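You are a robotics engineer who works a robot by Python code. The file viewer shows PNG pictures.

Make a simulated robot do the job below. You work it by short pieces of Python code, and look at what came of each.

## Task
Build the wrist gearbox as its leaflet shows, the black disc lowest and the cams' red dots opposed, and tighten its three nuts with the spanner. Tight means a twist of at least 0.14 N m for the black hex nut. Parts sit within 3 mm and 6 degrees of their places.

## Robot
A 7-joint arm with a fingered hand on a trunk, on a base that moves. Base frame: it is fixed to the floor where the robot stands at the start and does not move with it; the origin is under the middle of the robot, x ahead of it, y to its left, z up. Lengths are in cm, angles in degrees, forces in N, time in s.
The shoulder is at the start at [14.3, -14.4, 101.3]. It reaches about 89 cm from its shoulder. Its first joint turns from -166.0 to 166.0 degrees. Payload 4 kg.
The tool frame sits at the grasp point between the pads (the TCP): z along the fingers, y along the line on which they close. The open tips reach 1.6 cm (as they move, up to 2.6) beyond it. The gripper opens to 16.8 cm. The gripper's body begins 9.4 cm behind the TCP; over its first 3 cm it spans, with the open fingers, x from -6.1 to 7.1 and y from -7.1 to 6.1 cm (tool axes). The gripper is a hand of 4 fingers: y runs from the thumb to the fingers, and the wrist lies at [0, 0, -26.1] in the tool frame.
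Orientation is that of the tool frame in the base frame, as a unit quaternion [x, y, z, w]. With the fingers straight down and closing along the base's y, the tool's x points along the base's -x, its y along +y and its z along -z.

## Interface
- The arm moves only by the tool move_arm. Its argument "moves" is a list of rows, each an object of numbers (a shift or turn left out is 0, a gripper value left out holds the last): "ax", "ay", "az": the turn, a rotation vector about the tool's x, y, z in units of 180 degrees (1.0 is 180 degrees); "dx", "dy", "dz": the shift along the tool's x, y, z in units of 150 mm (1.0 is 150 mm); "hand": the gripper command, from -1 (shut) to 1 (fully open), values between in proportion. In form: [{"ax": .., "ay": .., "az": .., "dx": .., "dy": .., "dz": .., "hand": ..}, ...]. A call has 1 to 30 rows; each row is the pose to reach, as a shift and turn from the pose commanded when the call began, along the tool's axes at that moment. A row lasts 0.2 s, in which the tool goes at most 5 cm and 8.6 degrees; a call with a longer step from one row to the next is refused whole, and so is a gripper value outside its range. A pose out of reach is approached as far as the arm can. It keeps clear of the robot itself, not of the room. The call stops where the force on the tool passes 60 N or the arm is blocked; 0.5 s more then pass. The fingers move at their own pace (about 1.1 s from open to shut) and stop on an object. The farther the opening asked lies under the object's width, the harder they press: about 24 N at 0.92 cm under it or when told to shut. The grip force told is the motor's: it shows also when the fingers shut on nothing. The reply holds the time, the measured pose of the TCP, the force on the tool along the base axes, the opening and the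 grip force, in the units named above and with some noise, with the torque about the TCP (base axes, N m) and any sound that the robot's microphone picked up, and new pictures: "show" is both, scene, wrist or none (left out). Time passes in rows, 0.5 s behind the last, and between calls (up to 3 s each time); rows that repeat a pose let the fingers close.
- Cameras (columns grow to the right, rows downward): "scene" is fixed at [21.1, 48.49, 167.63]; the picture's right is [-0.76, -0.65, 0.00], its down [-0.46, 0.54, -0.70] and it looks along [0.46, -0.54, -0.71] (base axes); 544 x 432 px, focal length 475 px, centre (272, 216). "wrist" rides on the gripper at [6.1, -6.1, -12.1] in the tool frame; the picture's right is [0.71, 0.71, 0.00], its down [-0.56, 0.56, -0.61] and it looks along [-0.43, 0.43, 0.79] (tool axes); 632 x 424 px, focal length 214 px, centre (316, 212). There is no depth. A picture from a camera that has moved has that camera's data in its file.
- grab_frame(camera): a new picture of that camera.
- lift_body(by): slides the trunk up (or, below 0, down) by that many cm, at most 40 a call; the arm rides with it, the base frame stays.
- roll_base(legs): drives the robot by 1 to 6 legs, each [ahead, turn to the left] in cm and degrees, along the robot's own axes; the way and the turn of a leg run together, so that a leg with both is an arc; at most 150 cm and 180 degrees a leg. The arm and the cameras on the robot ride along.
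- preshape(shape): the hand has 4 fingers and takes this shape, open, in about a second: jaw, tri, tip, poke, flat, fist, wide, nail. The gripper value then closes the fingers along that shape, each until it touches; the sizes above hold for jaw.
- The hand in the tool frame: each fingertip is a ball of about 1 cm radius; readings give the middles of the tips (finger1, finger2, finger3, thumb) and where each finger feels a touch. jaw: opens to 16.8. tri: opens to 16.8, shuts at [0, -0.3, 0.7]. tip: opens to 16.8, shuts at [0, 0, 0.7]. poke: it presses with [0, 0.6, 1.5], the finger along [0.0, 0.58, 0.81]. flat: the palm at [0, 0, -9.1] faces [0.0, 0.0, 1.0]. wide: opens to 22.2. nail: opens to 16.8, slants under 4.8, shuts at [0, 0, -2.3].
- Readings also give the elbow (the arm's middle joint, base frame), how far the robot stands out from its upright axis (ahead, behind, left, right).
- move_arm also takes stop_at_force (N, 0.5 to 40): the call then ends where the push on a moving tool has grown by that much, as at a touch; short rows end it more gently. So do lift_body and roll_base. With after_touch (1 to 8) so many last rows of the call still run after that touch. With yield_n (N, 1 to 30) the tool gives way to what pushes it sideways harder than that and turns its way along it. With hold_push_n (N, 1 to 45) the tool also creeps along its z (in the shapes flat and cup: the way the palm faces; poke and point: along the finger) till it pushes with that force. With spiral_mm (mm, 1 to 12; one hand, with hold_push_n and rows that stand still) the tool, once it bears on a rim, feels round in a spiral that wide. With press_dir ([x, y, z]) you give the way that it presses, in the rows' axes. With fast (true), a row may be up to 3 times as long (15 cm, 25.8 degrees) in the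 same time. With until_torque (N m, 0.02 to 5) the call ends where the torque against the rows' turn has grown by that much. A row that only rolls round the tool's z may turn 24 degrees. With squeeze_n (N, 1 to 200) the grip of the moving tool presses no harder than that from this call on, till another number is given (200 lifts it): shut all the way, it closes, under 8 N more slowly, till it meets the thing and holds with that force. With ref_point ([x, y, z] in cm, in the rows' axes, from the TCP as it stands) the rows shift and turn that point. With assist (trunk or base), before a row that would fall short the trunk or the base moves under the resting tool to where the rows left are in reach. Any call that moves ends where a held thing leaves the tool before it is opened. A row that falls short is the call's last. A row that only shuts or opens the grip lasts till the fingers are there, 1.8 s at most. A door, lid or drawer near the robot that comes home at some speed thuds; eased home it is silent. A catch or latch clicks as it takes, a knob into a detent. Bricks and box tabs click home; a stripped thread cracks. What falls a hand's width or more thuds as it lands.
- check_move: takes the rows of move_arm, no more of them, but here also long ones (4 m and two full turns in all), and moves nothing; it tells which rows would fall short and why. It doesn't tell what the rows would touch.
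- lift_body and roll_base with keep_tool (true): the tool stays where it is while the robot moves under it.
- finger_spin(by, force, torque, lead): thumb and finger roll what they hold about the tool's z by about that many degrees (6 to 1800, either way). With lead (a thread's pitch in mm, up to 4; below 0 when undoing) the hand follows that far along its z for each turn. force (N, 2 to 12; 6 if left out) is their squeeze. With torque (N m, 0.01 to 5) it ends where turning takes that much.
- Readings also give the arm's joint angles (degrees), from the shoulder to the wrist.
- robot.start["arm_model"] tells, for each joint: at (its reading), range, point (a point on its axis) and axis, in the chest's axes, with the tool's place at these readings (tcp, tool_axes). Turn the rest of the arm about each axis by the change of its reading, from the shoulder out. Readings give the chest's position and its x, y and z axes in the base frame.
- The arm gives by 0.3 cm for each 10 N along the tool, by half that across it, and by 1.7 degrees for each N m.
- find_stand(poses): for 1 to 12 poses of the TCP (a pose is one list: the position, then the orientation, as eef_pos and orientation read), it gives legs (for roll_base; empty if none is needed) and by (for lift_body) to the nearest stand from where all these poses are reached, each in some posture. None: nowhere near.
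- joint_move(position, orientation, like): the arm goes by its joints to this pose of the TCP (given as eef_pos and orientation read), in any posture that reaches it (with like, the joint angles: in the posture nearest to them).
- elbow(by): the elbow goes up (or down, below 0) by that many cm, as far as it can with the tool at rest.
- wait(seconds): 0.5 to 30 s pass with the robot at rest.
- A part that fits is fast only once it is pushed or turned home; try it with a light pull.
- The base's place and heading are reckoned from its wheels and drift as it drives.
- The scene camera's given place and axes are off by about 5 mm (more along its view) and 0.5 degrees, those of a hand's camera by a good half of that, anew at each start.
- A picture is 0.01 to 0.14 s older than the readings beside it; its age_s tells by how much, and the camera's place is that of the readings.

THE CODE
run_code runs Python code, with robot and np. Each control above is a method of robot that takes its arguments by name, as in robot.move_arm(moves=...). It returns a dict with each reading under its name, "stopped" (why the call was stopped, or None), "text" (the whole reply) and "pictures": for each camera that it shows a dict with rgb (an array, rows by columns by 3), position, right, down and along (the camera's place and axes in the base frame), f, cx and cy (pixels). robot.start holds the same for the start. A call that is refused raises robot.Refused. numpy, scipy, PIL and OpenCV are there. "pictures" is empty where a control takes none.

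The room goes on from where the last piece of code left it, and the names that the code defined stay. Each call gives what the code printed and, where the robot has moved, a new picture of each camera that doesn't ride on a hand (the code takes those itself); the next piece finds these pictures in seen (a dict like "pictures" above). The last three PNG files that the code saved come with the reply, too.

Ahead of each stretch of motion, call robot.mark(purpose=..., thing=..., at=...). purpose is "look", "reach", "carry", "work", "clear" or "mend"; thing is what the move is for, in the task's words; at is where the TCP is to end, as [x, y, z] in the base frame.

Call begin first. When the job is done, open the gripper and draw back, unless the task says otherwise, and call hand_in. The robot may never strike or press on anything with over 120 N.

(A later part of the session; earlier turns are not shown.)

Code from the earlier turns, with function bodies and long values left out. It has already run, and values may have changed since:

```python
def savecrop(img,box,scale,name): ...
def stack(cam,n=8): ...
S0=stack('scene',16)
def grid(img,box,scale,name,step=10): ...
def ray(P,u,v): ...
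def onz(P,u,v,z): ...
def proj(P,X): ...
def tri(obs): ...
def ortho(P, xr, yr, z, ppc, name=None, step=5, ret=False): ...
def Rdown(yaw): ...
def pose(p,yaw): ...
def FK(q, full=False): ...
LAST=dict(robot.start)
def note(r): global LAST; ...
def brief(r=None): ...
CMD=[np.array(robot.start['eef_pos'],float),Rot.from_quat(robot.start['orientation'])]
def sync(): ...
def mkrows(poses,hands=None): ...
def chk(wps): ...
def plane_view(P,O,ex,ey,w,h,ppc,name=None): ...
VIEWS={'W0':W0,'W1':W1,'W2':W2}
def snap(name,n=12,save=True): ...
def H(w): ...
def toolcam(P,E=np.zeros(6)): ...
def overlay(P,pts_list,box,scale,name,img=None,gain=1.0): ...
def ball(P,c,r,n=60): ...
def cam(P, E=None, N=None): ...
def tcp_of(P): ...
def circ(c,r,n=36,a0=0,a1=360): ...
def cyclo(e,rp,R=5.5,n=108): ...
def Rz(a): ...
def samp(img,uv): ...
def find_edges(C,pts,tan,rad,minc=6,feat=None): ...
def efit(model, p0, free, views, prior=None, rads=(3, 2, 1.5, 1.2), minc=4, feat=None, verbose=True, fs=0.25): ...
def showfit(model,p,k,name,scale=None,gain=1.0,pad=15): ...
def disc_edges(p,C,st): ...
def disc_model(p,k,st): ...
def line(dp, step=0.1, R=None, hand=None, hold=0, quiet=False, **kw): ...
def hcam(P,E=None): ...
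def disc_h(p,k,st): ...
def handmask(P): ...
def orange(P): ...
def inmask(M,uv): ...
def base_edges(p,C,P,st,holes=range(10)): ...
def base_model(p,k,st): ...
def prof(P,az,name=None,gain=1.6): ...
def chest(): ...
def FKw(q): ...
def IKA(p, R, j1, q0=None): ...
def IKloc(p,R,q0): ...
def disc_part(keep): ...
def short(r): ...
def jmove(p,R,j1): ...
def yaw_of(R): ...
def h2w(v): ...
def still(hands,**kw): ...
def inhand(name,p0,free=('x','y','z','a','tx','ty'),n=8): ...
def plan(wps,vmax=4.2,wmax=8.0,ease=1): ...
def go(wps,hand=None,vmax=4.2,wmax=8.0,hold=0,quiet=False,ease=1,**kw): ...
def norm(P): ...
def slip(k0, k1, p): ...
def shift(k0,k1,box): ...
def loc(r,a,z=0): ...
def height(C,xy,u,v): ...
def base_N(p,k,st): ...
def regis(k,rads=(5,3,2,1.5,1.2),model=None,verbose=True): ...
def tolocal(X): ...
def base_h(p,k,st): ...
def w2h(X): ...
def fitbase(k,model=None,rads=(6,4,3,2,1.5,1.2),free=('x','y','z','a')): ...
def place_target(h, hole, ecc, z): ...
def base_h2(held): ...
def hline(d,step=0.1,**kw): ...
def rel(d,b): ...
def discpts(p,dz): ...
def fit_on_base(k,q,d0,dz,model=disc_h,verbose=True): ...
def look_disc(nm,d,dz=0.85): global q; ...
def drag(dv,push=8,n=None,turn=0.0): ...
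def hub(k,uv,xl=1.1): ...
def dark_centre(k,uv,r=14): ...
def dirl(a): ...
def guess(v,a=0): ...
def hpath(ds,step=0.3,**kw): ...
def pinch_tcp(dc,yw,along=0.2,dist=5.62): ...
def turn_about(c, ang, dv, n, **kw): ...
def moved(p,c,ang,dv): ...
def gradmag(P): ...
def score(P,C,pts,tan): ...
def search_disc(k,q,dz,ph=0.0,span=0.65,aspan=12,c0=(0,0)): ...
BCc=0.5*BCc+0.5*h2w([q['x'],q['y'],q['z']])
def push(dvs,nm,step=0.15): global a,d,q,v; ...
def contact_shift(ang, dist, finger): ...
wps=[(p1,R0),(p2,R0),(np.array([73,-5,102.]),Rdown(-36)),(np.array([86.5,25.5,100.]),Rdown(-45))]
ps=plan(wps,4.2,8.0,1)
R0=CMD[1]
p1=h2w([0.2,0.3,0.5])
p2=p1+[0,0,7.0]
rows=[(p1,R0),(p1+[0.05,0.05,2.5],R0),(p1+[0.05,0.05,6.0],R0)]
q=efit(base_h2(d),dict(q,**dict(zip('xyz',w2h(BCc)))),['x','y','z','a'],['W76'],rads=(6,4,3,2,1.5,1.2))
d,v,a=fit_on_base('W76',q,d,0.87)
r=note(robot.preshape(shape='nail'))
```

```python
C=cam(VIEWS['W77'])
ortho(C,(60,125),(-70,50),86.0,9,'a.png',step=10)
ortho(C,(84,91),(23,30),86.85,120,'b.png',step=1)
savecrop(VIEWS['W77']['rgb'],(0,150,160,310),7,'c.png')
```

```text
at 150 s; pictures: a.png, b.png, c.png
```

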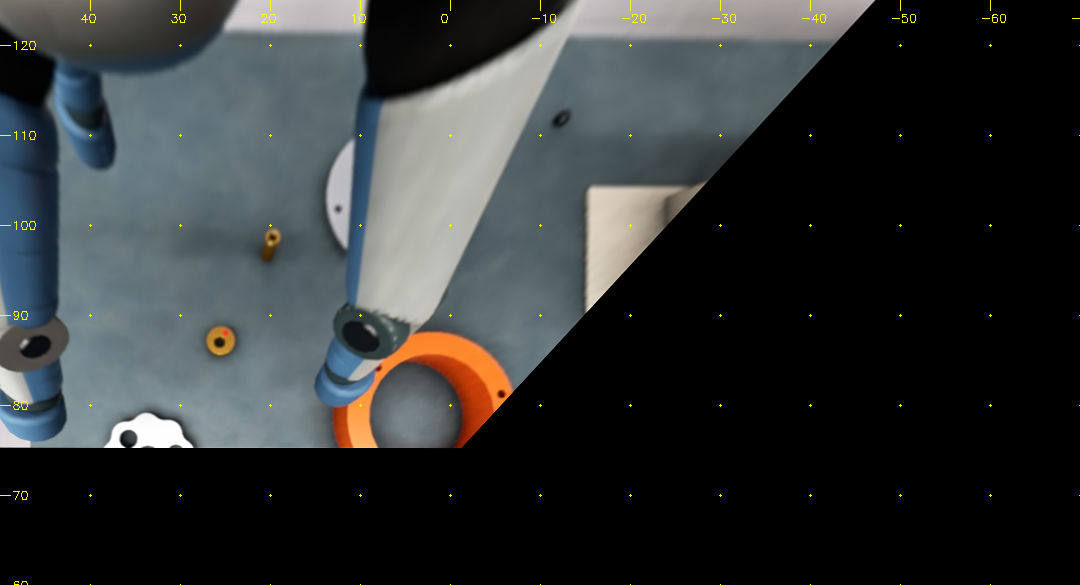

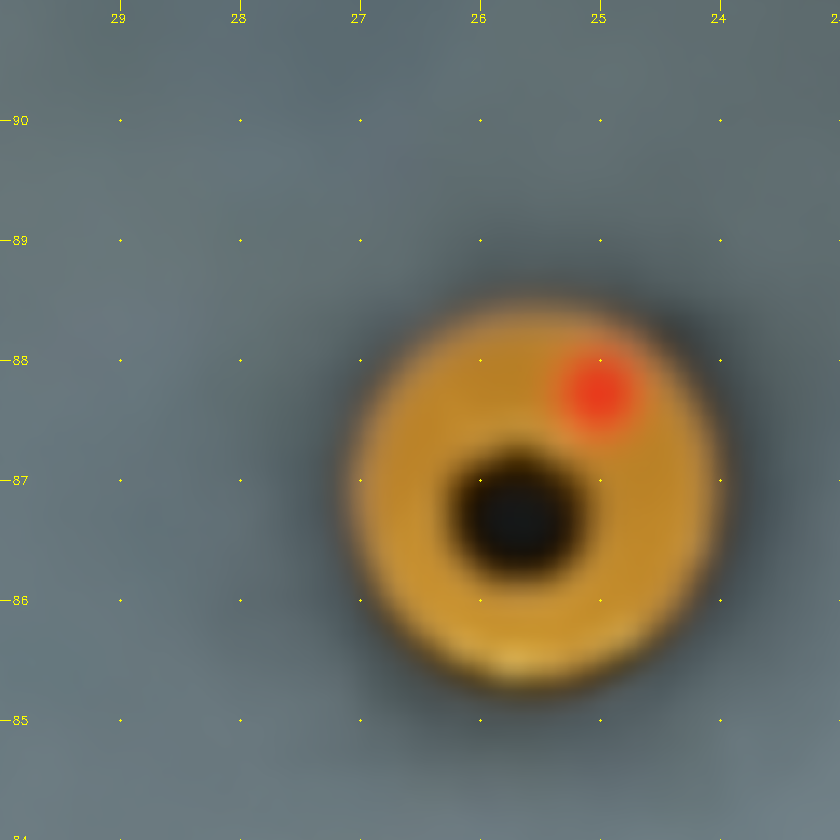

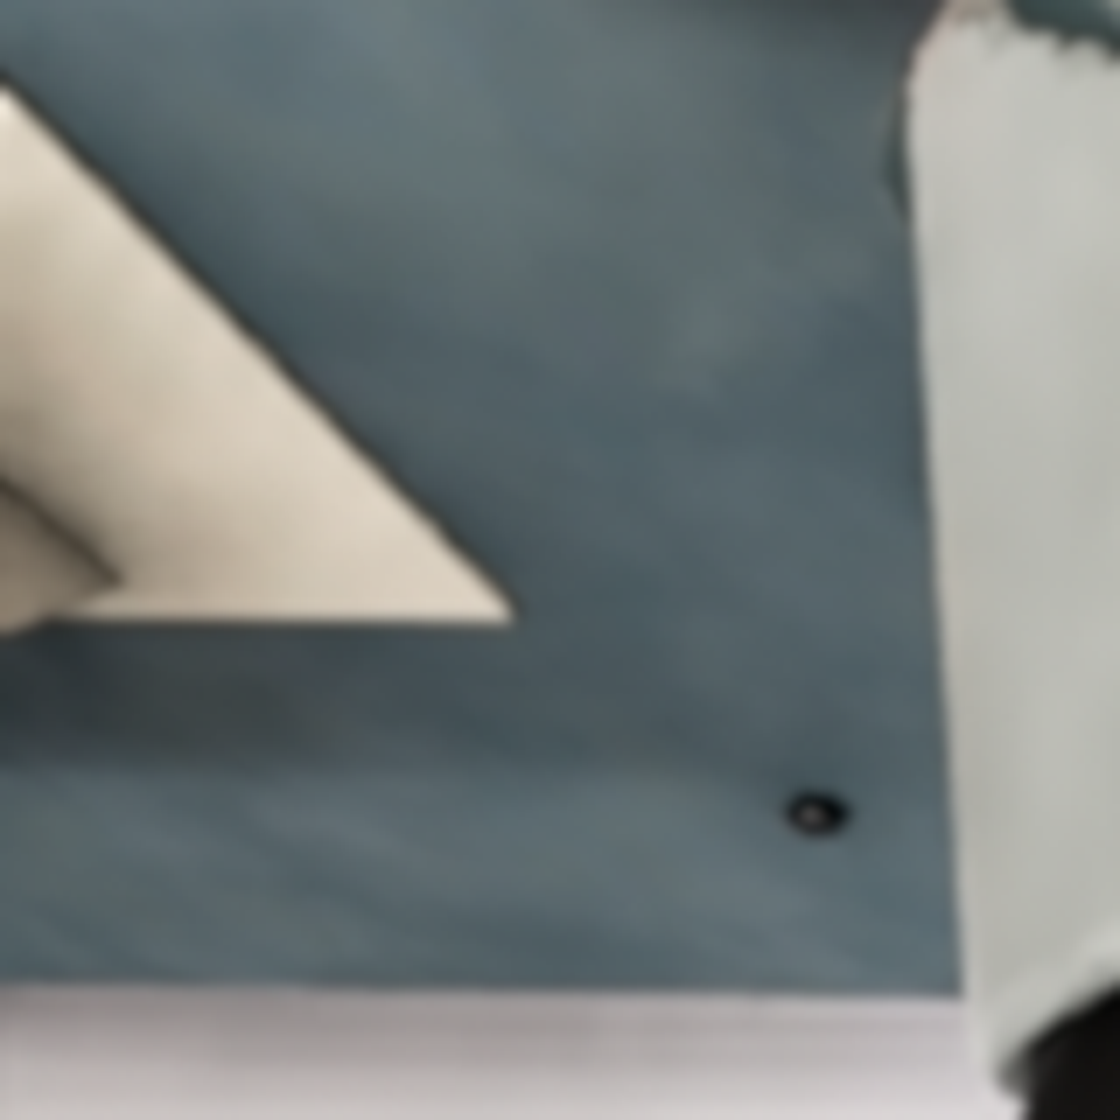

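```python
Ps=robot.start['pictures']
savecrop(Ps['scene']['rgb'],(0,0,544,432),2.5,'a.png')
savecrop(Ps['wrist']['rgb'],(0,0,632,424),2,'b.png')
print(Ps['scene']['position'],S0['position'])
for k in VIEWS: 
    P=VIEWS[k]; print(k,np.round(P['position'],0).tolist(),round(np.degrees(np.arctan2(P['along'][1],P['along'][0]))),end=' | ')
```

```text
[ 21.1   48.49 167.63] [ 21.1   48.49 167.63]
W0 [32.0, -38.0, 125.0] 45 | W1 [37.0, -52.0, 118.0] 0 | W2 [55.0, -52.0, 118.0] 0 | W3 [58.0, -52.0, 104.0] -37 | W4 [58.0, -52.0, 100.0] -38 | W5 [58.0, -52.0, 100.0] -38 | W6 [58.0, -52.0, 102.0] -38 | W7 [64.0, -22.0, 112.0] -2 | W8 [64.0, -22.0, 112.0] -2 | W9 [65.0, -39.0, 110.0] 17 | W10 [65.0, -39.0, 110.0] 17 | W11 [59.0, -40.0, 100.0] 17 | W12 [60.0, -40.0, 106.0] 17 | W13 [52.0, -41.0, 105.0] 12 | W14 [52.0, -40.0, 100.0] 4 | W15 [52.0, -40.0, 100.0] 3 | W16 [52.0, -40.0, 100.0] 3 | W17 [52.0, -40.0, 100.0] 4 | W18 [52.0, -40.0, 100.0] 4 | W19 [52.0, -40.0, 100.0] 4 | W20 [52.0, -40.0, 100.0] 4 | W21 [52.0, -40.0, 100.0] 2 | W22 [52.0, -40.0, 101.0] 2 | W23 [54.0, -44.0, 105.0] 37 | W24 [54.0, -44.0, 107.0] 40 | W25 [54.0, -44.0, 107.0] 40 | W26 [53.0, -36.0, 103.0] -19 | W27 [53.0, -36.0, 100.0] -20 | W28 [46.0, -28.0, 101.0] -5 | W29 [46.0, -28.0, 101.0] -5 | W30 [47.0, -35.0, 102.0] 24 | W31 [47.0, -35.0, 100.0] 23 | W32 [46.0, -25.0, 100.0] -1 | W33 [46.0, -25.0, 100.0] 0 | W34 [46.0, -25.0, 100.0] 0 | W35 [46.0, -26.0, 102.0] 7 | W36 [62.0, -27.0, 109.0] 28 | W37 [62.0, -27.0, 104.0] 28 | W38 [62.0, -27.0, 104.0] 28 | W39 [62.0, -27.0, 104.0] 28 | W40 [62.0, -27.0, 104.0] 28 | W41 [62.0, -27.0, 104.0] 27 | W42 [62.0, -27.0, 104.0] 27 | W43 [62.0, -27.0, 104.0] 27 | W44 [62.0, -27.0, 104.0] 28 | W45 [62.0, -27.0, 104.0] 28 | W46 [62.0, -27.0, 104.0] 28 | W47 [62.0, -27.0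, 104.0] 28 | W48 [63.0, -27.0, 104.0] 28 | W49 [62.0, -27.0, 104.0] 28 | W50 [62.0, -27.0, 104.0] 28 | W51 [62.0, -27.0, 104.0] 28 | W52 [62.0, -27.0, 104.0] 28 | W53 [60.0, -22.0, 104.0] 9 | W54 [59.0, -22.0, 104.0] 8 | W55 [59.0, -21.0, 104.0] 8 | W56 [59.0, -21.0, 104.0] 8 | W57 [59.0, -21.0, 104.0] 8 | W58 [58.0, -22.0, 104.0] 8 | W59 [58.0, -22.0, 104.0] 8 | W60 [67.0, -22.0, 105.0] 4 | W61 [67.0, -22.0, 104.0] 4 | W62 [67.0, -22.0, 104.0] 4 | W63 [67.0, -23.0, 103.0] 4 | W64 [67.0, -23.0, 104.0] 4 | W65 [67.0, -23.0, 104.0] -3 | W66 [67.0, -23.0, 104.0] -3 | W67 [61.0, -23.0, 105.0] 1 | W68 [61.0, -23.0, 104.0] 1 | W69 [61.0, -23.0, 104.0] 1 | W70 [63.0, -26.0, 104.0] 15 | W71 [65.0, -27.0, 104.0] 15 | W72 [65.0, -27.0, 104.0] 15 | W73 [62.0, -30.0, 103.0] 15 | W74 [62.0, -30.0, 104.0] 15 | W75 [62.0, -30.0, 104.0] 15 | W76 [62.0, -30.0, 110.0] 15 | W77 [78.0, 26.0, 112.0] -1 |
at 150 s; pictures: a.png, b.png
```

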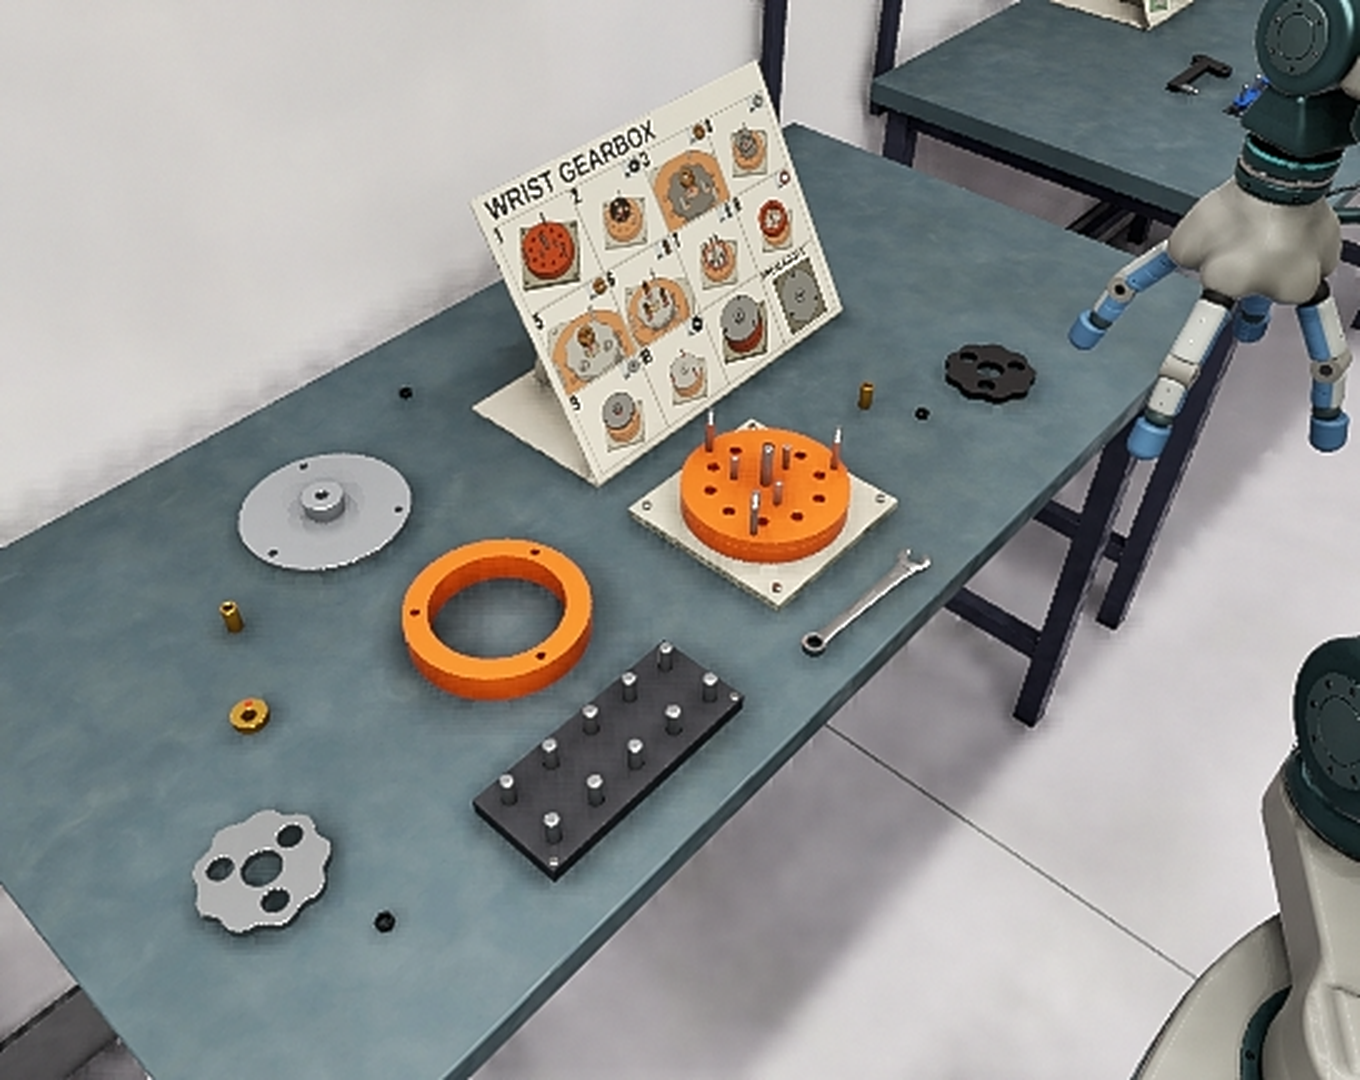

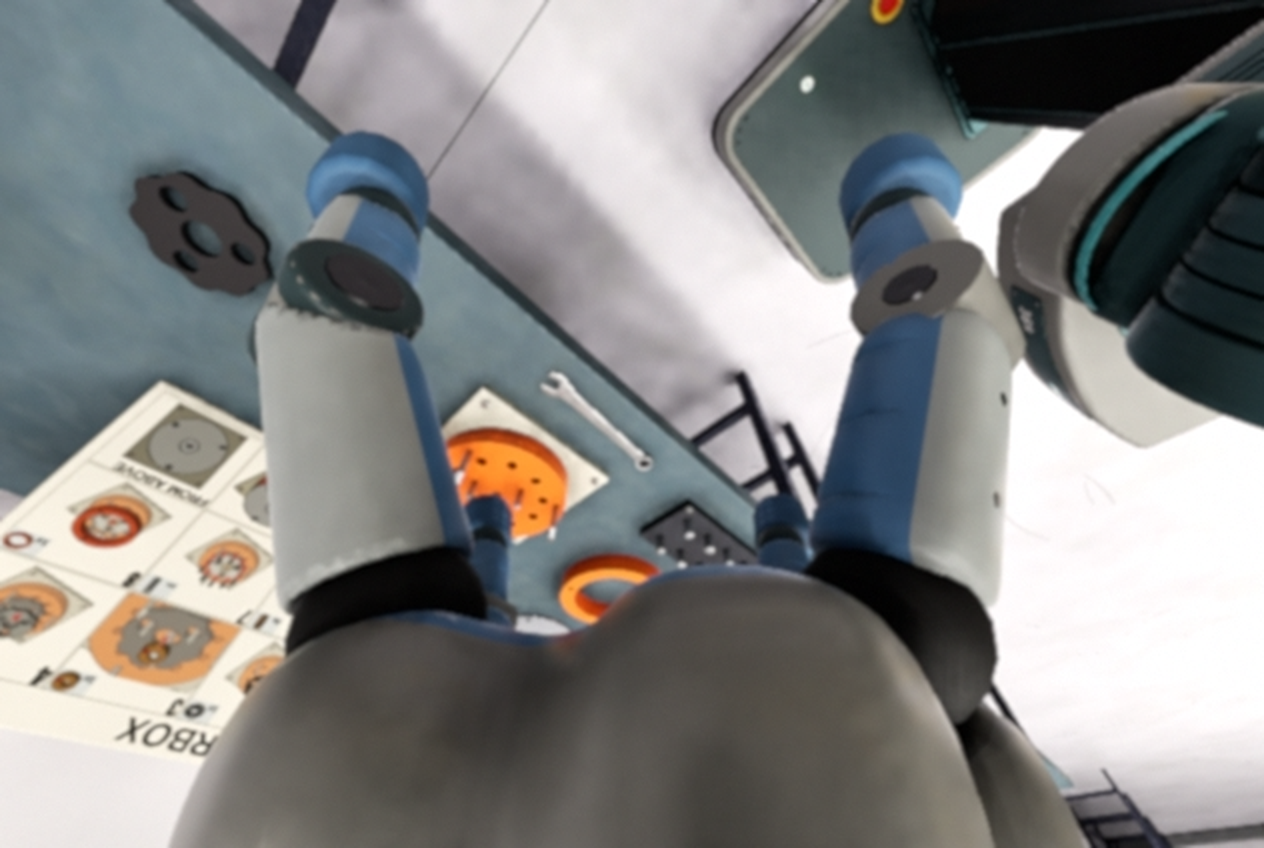

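```python
CMD[0]=np.array([86.92,25.99,99.6])
robot.mark(purpose='reach',thing='first cam',at=[86.9,25.5,86.5])
go([(np.array([86.92,25.52,90.0]),Rdown(-33.2))],hand=H(4.0),vmax=2.0)
P=snap('W78',n=16); print(LAST['fingertips'])
S=stack('scene',8); savecrop(S['rgb'],(20,190,180,320),7,'a.png')
```

```text
t 152.2 pos [87.06, 25.63, 90.14] yaw -33.4 tilt 0.5 F [0.0, -0.2, 0.0] T [-0.05, -0.01, -0.01] w 5.94 ff 0.0 stop None q [27.8, -70.5, 46.1, 67.1, 0.4, 67.4, -14.2]
    joints allow a turn about the tool's z of: [190.0, -150.0]
    stops so far: 1, the hardest at 87 N
W78 cam in tool [  6.05  -6.14 -11.84] by cmd [  6.04  -5.86 -12.01] tips [[12.38, -0.01, -1.33], [-0.08, 3.99, -0.66], [-12.35, 0.01, -1.14], [0.0, -3.66, -1.41]]
[[12.38, -0.01, -1.33], [-0.08, 3.99, -0.66], [-12.35, 0.01, -1.14], [0.0, -3.66, -1.41]]
at 152 s; pictures: scene, wrist.png, a.png
```

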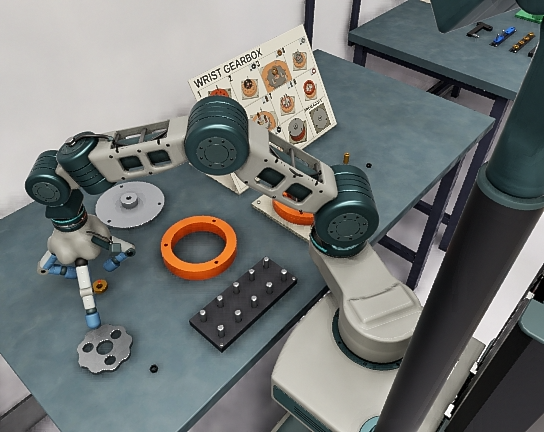

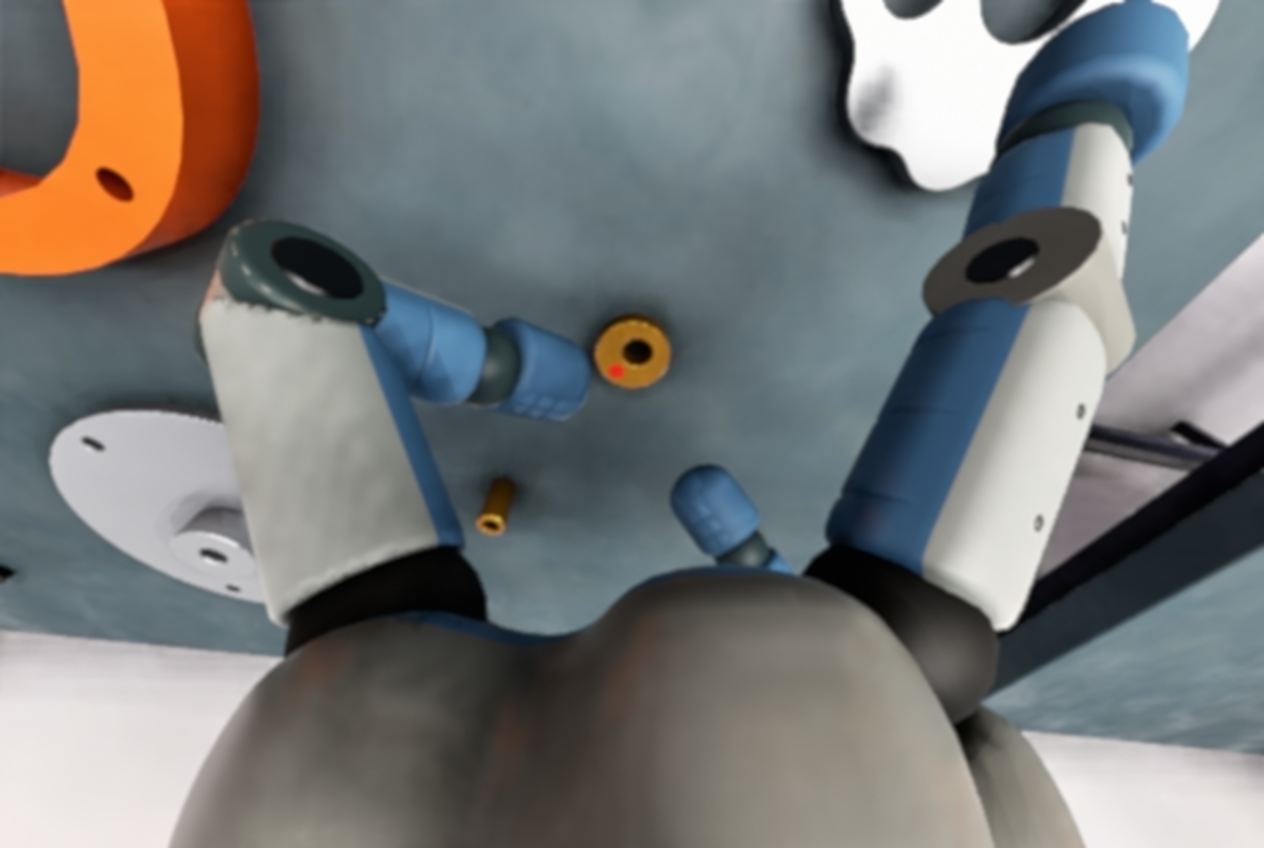

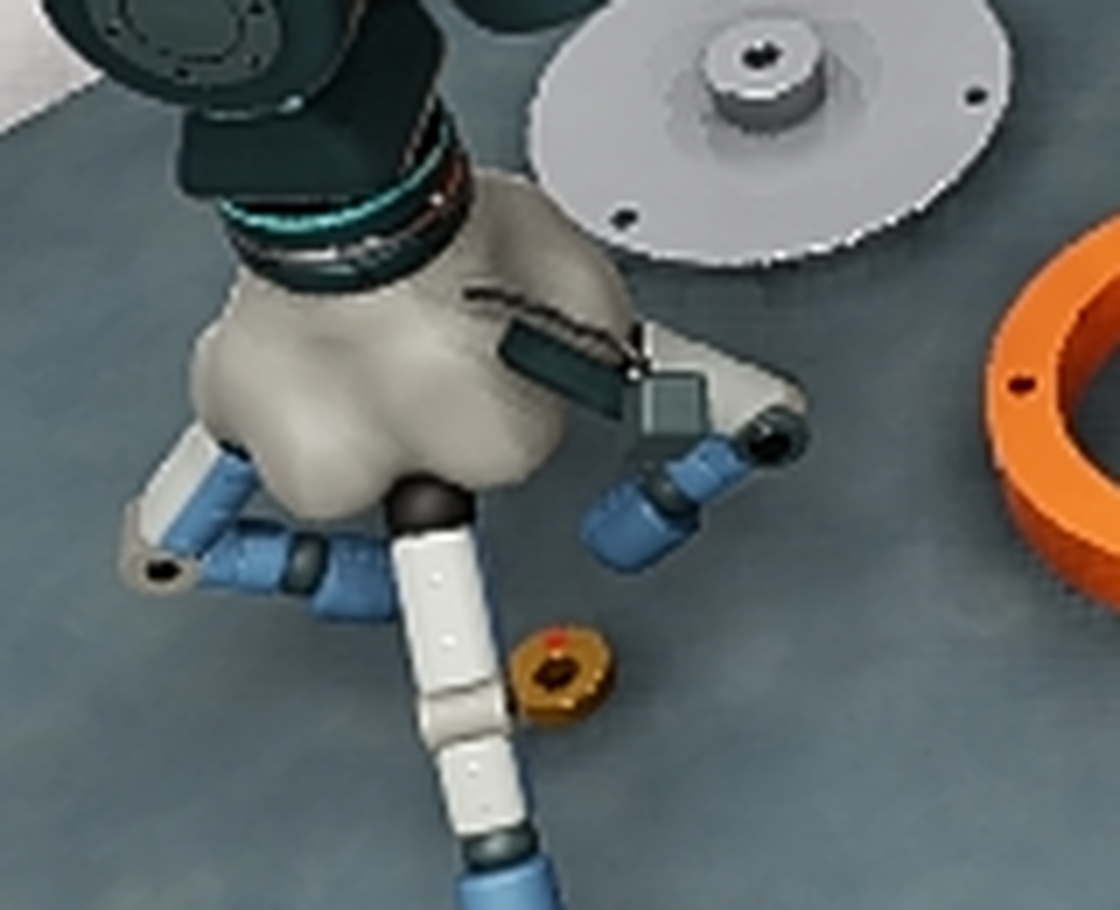

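```python
r=robot.grab_frame(camera='wrist'); print([k for k in r.keys()]); print(r['text'])
P=snap('W79',n=16)
```

```text
['stopped', 'text', 'taken', 'pictures']
taken
W79 cam in tool [  6.05  -6.14 -11.84] by cmd [  6.04  -5.86 -12.01] tips [[12.38, -0.01, -1.33], [-0.08, 3.99, -0.66], [-12.35, 0.01, -1.14], [0.0, -3.66, -1.41]]
at 152 s; pictures: wrist.png
```

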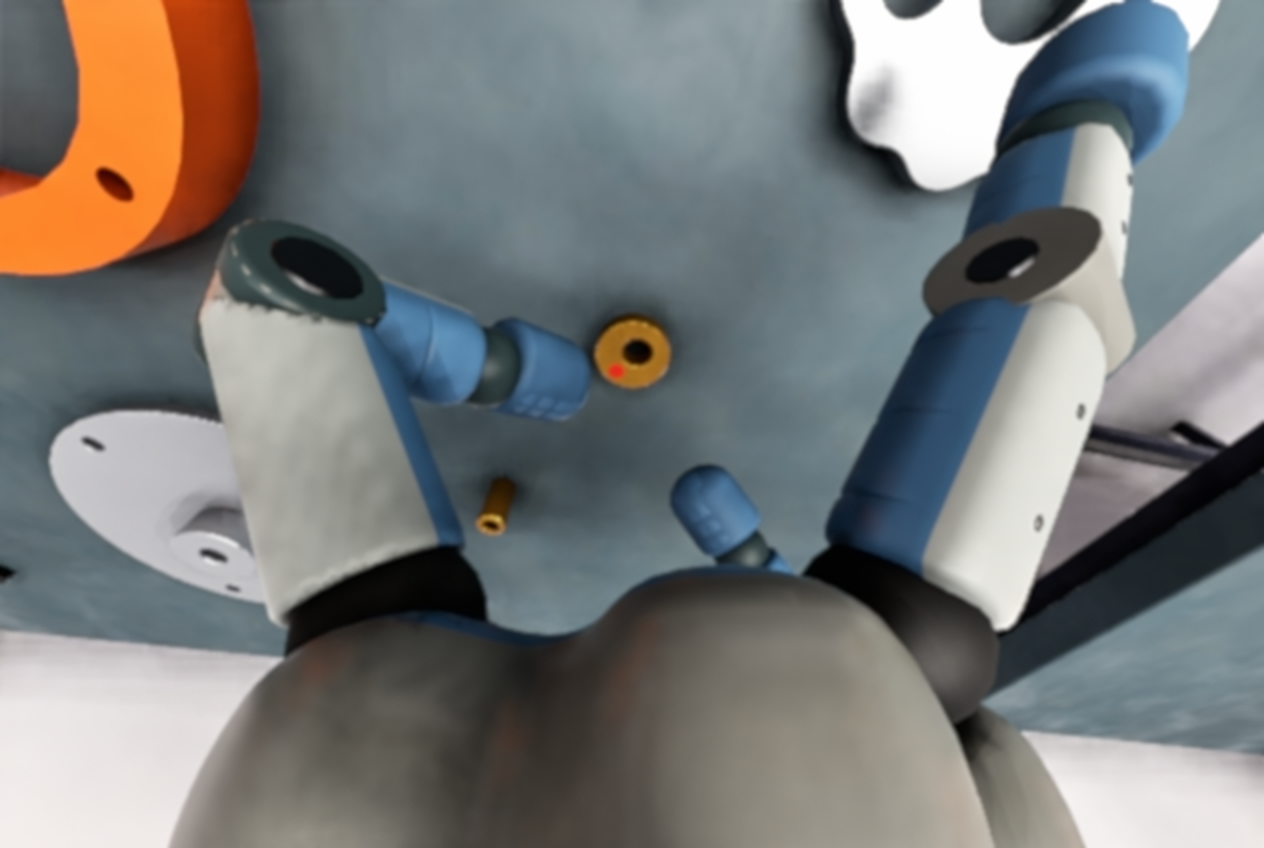

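```python
go([(np.array([86.85,25.45,89.9]),Rdown(-52)),(np.array([86.85,25.45,88.0]),Rdown(-63.2))],hand=H(4.0),vmax=1.0,stop_at_force=5)
P=snap('W80',n=16); print(LAST['fingertips'])
C=cam(P)
ortho(C,(60,125),(-70,50),86.0,9,'a.png',step=10)
ortho(hcam(P),(-4,4),(-4,4),86.85-LAST['eef_pos'][2],100,'b.png',step=1)
```

```text
t 154.3 pos [86.94, 25.34, 87.92] yaw -63.4 tilt 0.4 F [0.5, -0.1, 0.5] T [0.0, -0.02, 0.01] w 3.98 ff 0.1 stop None q [28.5, -71.3, 47.4, 68.7, 0.7, 64.1, 15.7]
    joints allow a turn about the tool's z of: [160.0, -180.0]
    stops so far: 1, the hardest at 87 N
W80 cam in tool [  6.22  -6.06 -11.99] by cmd [  6.17  -5.96 -11.9 ] tips [[12.37, -0.06, -1.17], [0.05, 2.92, -2.44], [-12.35, 0.01, -1.14], [0.02, -2.91, -2.32]]
[[12.37, -0.06, -1.17], [0.05, 2.92, -2.44], [-12.35, 0.01, -1.14], [0.02, -2.91, -2.32]]
at 154 s; pictures: scene, wrist.png, a.png, b.png
```

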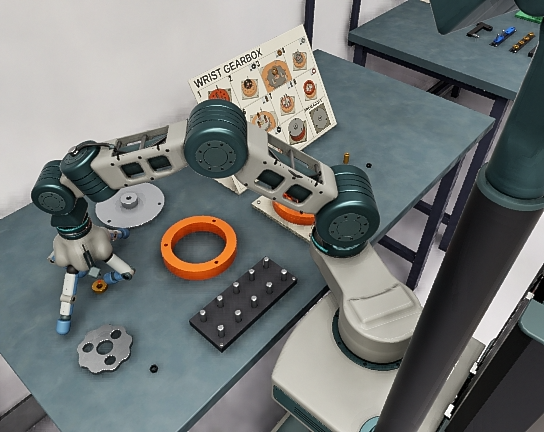

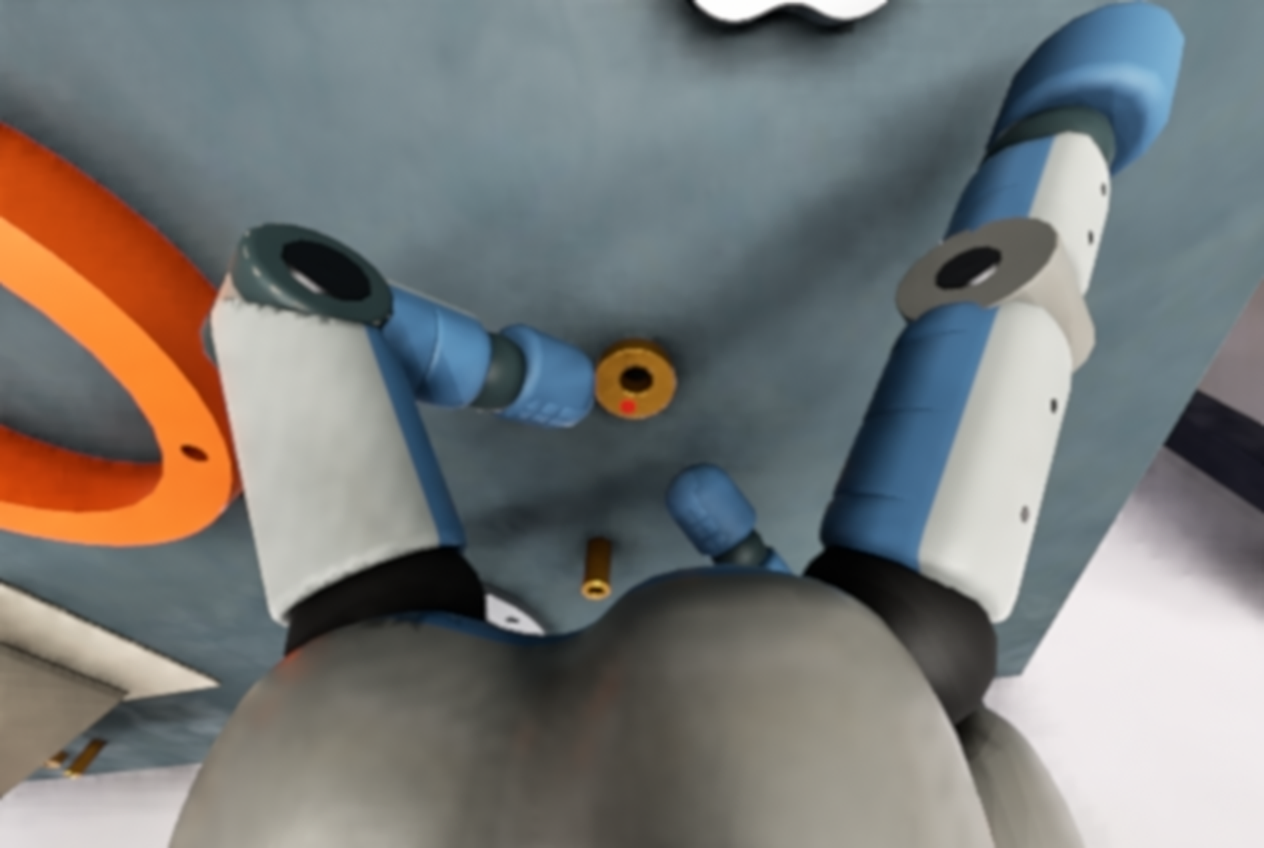

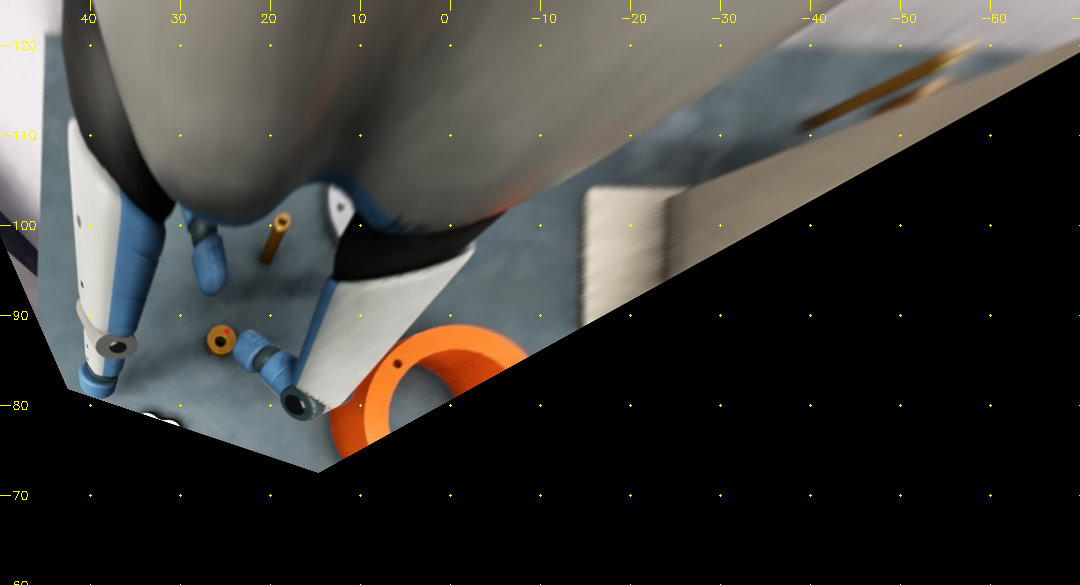

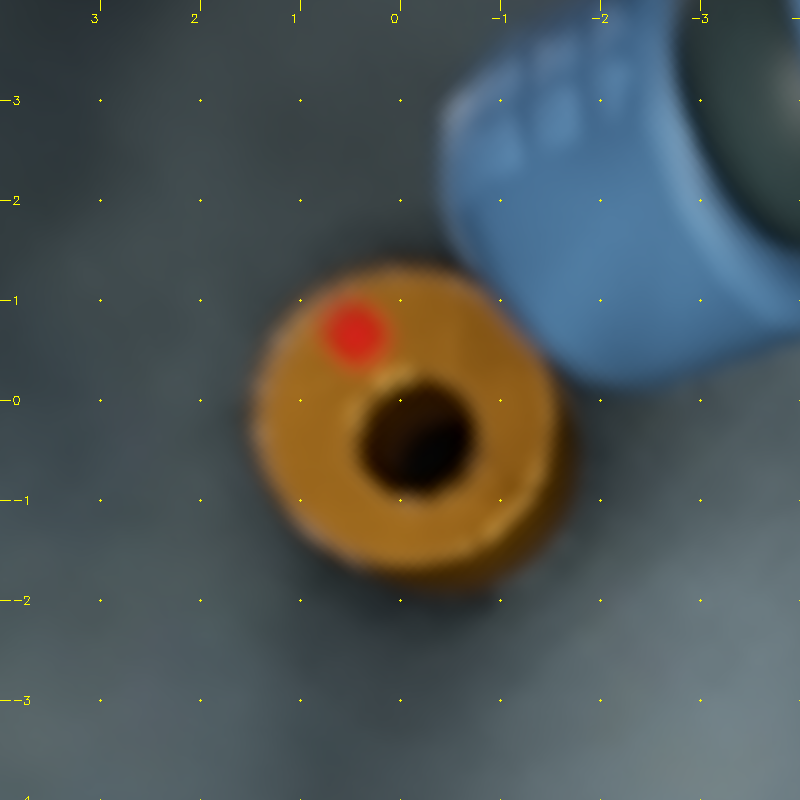

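```python
r=hline([-0.22,-0.08,-3.6],step=0.4,hand=H(4.0),stop_at_force=3)
print(LAST['fingertips']); print(LAST['text'])
P=snap('W81',n=16)
ortho(hcam(P),(-4,4),(-4,4),86.85-LAST['eef_pos'][2],100,'b.png',step=1)
S=stack('scene',8); savecrop(S['rgb'],(20,220,180,350),7,'a.png')
```

```text
t 156.6 pos [86.95, 25.5, 85.47] yaw -63.2 tilt 0.4 F [-0.1, 1.0, 0.4] T [0.04, -0.01, 0.0] w 3.98 ff 0.1 stop stopped in row 9: the force on the tool changed by as much as was asked; the commanded pose now lies on the row's line, as far along as the tool got q [28.4, -71.3, 49.8, 69.7, 0.5, 60.8, 15.9]
    touch: [[12.48, -0.02, -0.5], -, -, -]
    joints allow a turn about the tool's z of: [160.0, -180.0]
    stops so far: 1, the hardest at 87 N
    stopped in row 9: the force on the tool changed by as much as was asked; the commanded pose now lies on the row's line, as far along as the tool got
[[12.46, 0.03, -1.44], [0.05, 2.92, -2.44], [-12.57, -0.02, -1.39], [0.02, -2.91, -2.32]]
t: 156.6
eef_pos: [86.95, 25.5, 85.47]
orientation: [0.524, 0.851, -0.003, 0.001]
ft_force: [-0.1, 1.0, 0.4]
ft_torque: [0.04, -0.01, 0.0]
grip_width: 3.98
finger_force: 0.1
shape: nail
fingertips: [[12.46, 0.03, -1.44], [0.05, 2.92, -2.44], [-12.57, -0.02, -1.39], [0.02, -2.91, -2.32]]
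touch: [[12.48, -0.02, -0.5], -, -, -]
joint angles: [28.4, -71.3, 49.8, 69.7, 0.5, 60.8, 15.9]
elbow: [67.13, 7.09, 122.49]
joints allow a turn about the tool's z of: [160.0, -180.0]
trunk travel left (down, up): [-56.8, 2.2]
robot x, y, heading: [30.35, 0.07, 0.2]
stands out: [65.8, 25.5, 38.1, 26.7]
chest position: [30.36, 0.17, 108.5]
chest axes: [[1.0, 0.0028, 0.0], [-0.0028, 1.0, -0.0001], [0.0, 0.0001, 1.0]]
stops so far: 1, the hardest at 87 N
stopped in row 9: the force on the tool changed by as much as was asked; the commanded pose now lies on the row's line, as far along as the tool got
W81 cam in tool [  6.23  -6.05 -11.98] by cmd [  6.23  -6.05 -11.98] tips [[12.46, 0.03, -1.44], [0.05, 2.92, -2.44], [-12.57, -0.02, -1.39], [0.02, -2.91, -2.32]]
at 157 s; pictures: scene, wrist.png, b.png, a.png
```

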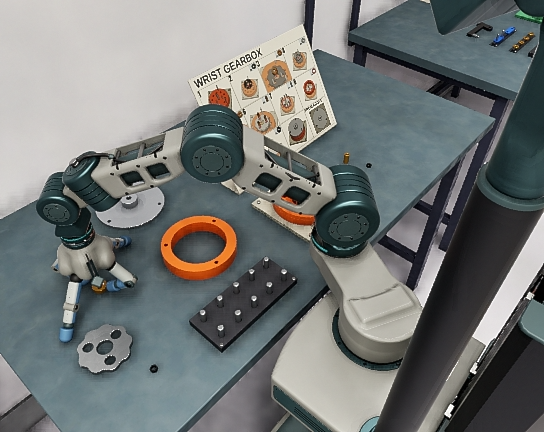

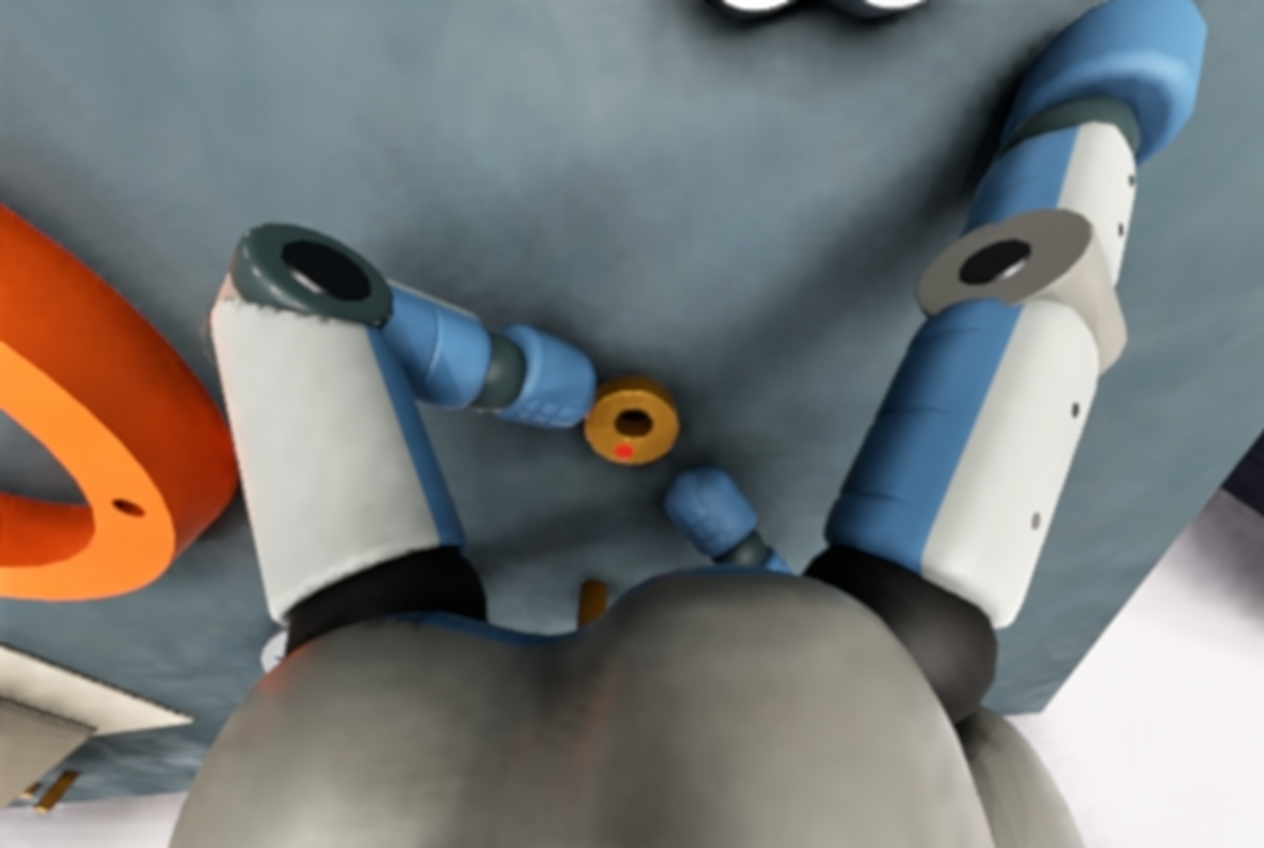

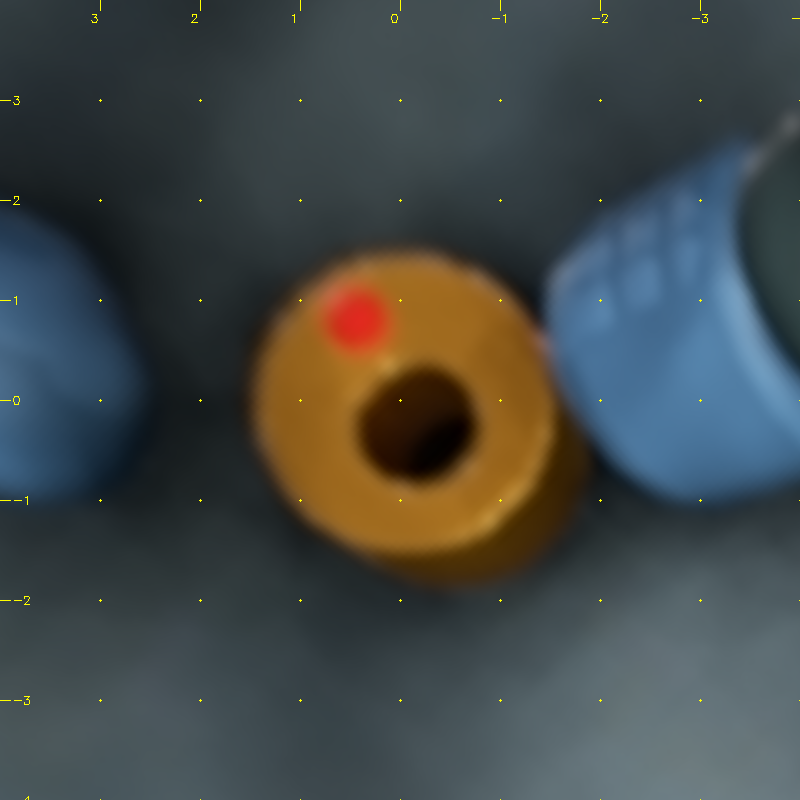

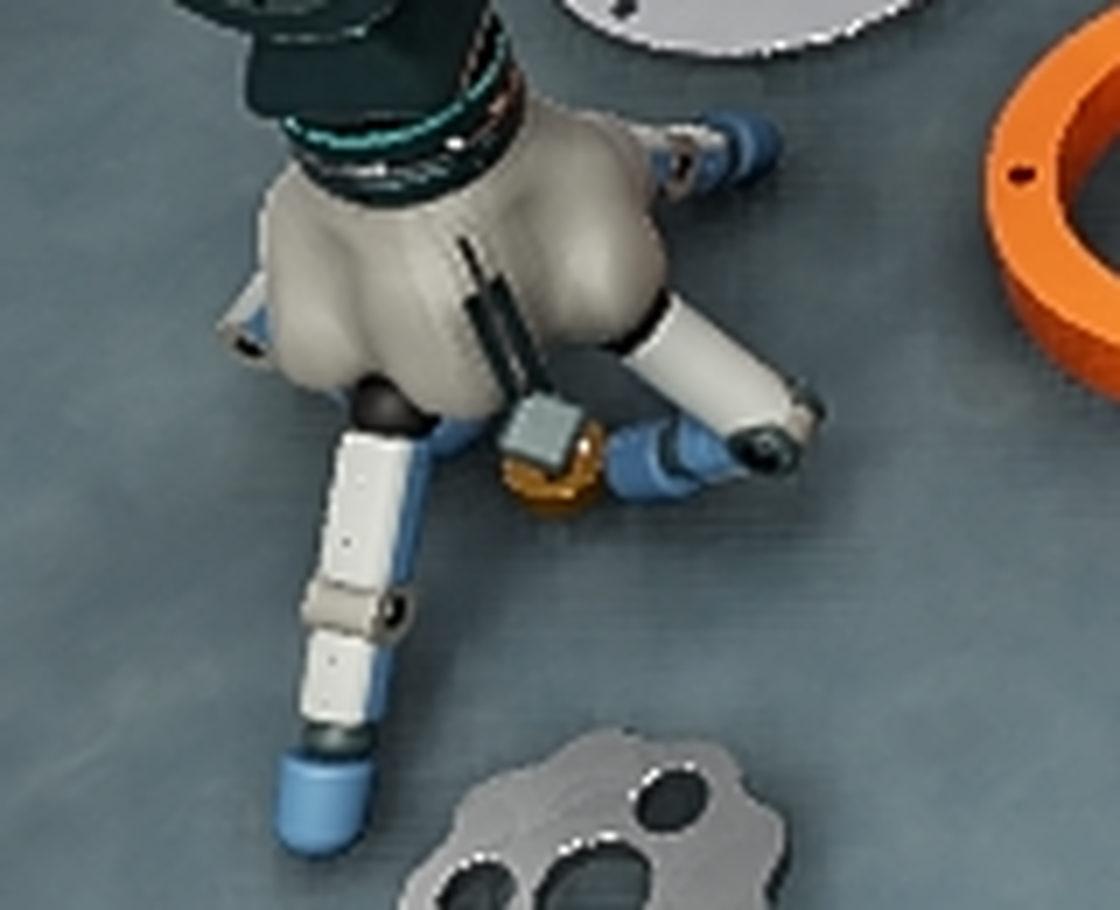

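```python
r=still([H(4.0)]*10,hold_push_n=3); print(LAST['fingertips'])
```

```text
t 158.9 pos [86.86, 25.52, 85.49] yaw -63.3 tilt 0.1 F [-0.8, 0.0, 4.1] T [0.08, 0.07, 0.02] w 3.98 ff 0.0 stop None q [28.4, -71.2, 49.9, 69.7, 0.1, 60.5, 16.1]
    mean force: [0.03, -0.04, 2.58]
    touch: [[12.52, 0.02, -0.49], -, [-12.45, 0.05, -0.53], -]
    joints allow a turn about the tool's z of: [160.0, -180.0]
    stops so far: 1, the hardest at 87 N
[[12.46, 0.03, -1.44], [0.05, 2.92, -2.44], [-12.51, -0.05, -1.28], [0.02, -2.91, -2.32]]
at 159 s; pictures: scene
```

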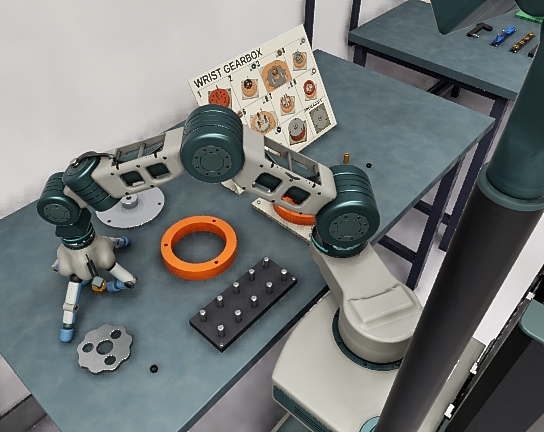

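```python
sync()
r=hline([0,0,-1.2],step=0.2,hand=H(4.0),stop_at_force=14,hold=2); print(LAST['fingertips'])
P=snap('W82',n=16)
```

```text
t 160.7 pos [86.89, 25.56, 85.5] yaw -63.3 tilt 0.2 F [0.1, 0.9, 4.2] T [0.12, 0.07, 0.02] w 3.98 ff 0.2 stop stopped in row 6: the force on the tool changed by as much as was asked; the commanded pose now lies on the row's line, as far along as the tool got q [28.3, -70.8, 49.8, 69.9, -0.6, 60.4, 16.5]
    touch: [[12.4, -0.03, -0.48], -, [-12.43, -0.01, -0.68], -]
    joints allow a turn about the tool's z of: [160.0, -180.0]
    stops so far: 1, the hardest at 87 N
    stopped in row 6: the force on the tool changed by as much as was asked; the commanded pose now lies on the row's line, as far along as the tool got
[[12.39, -0.02, -1.32], [0.05, 2.92, -2.44], [-12.51, -0.01, -1.32], [0.02, -2.91, -2.32]]
W82 cam in tool [  6.25  -6.07 -11.92] by cmd [  6.25  -6.07 -11.92] tips [[12.39, -0.02, -1.32], [0.05, 2.92, -2.44], [-12.51, -0.01, -1.32], [0.02, -2.91, -2.32]]
at 161 s; pictures: scene, wrist.png
```

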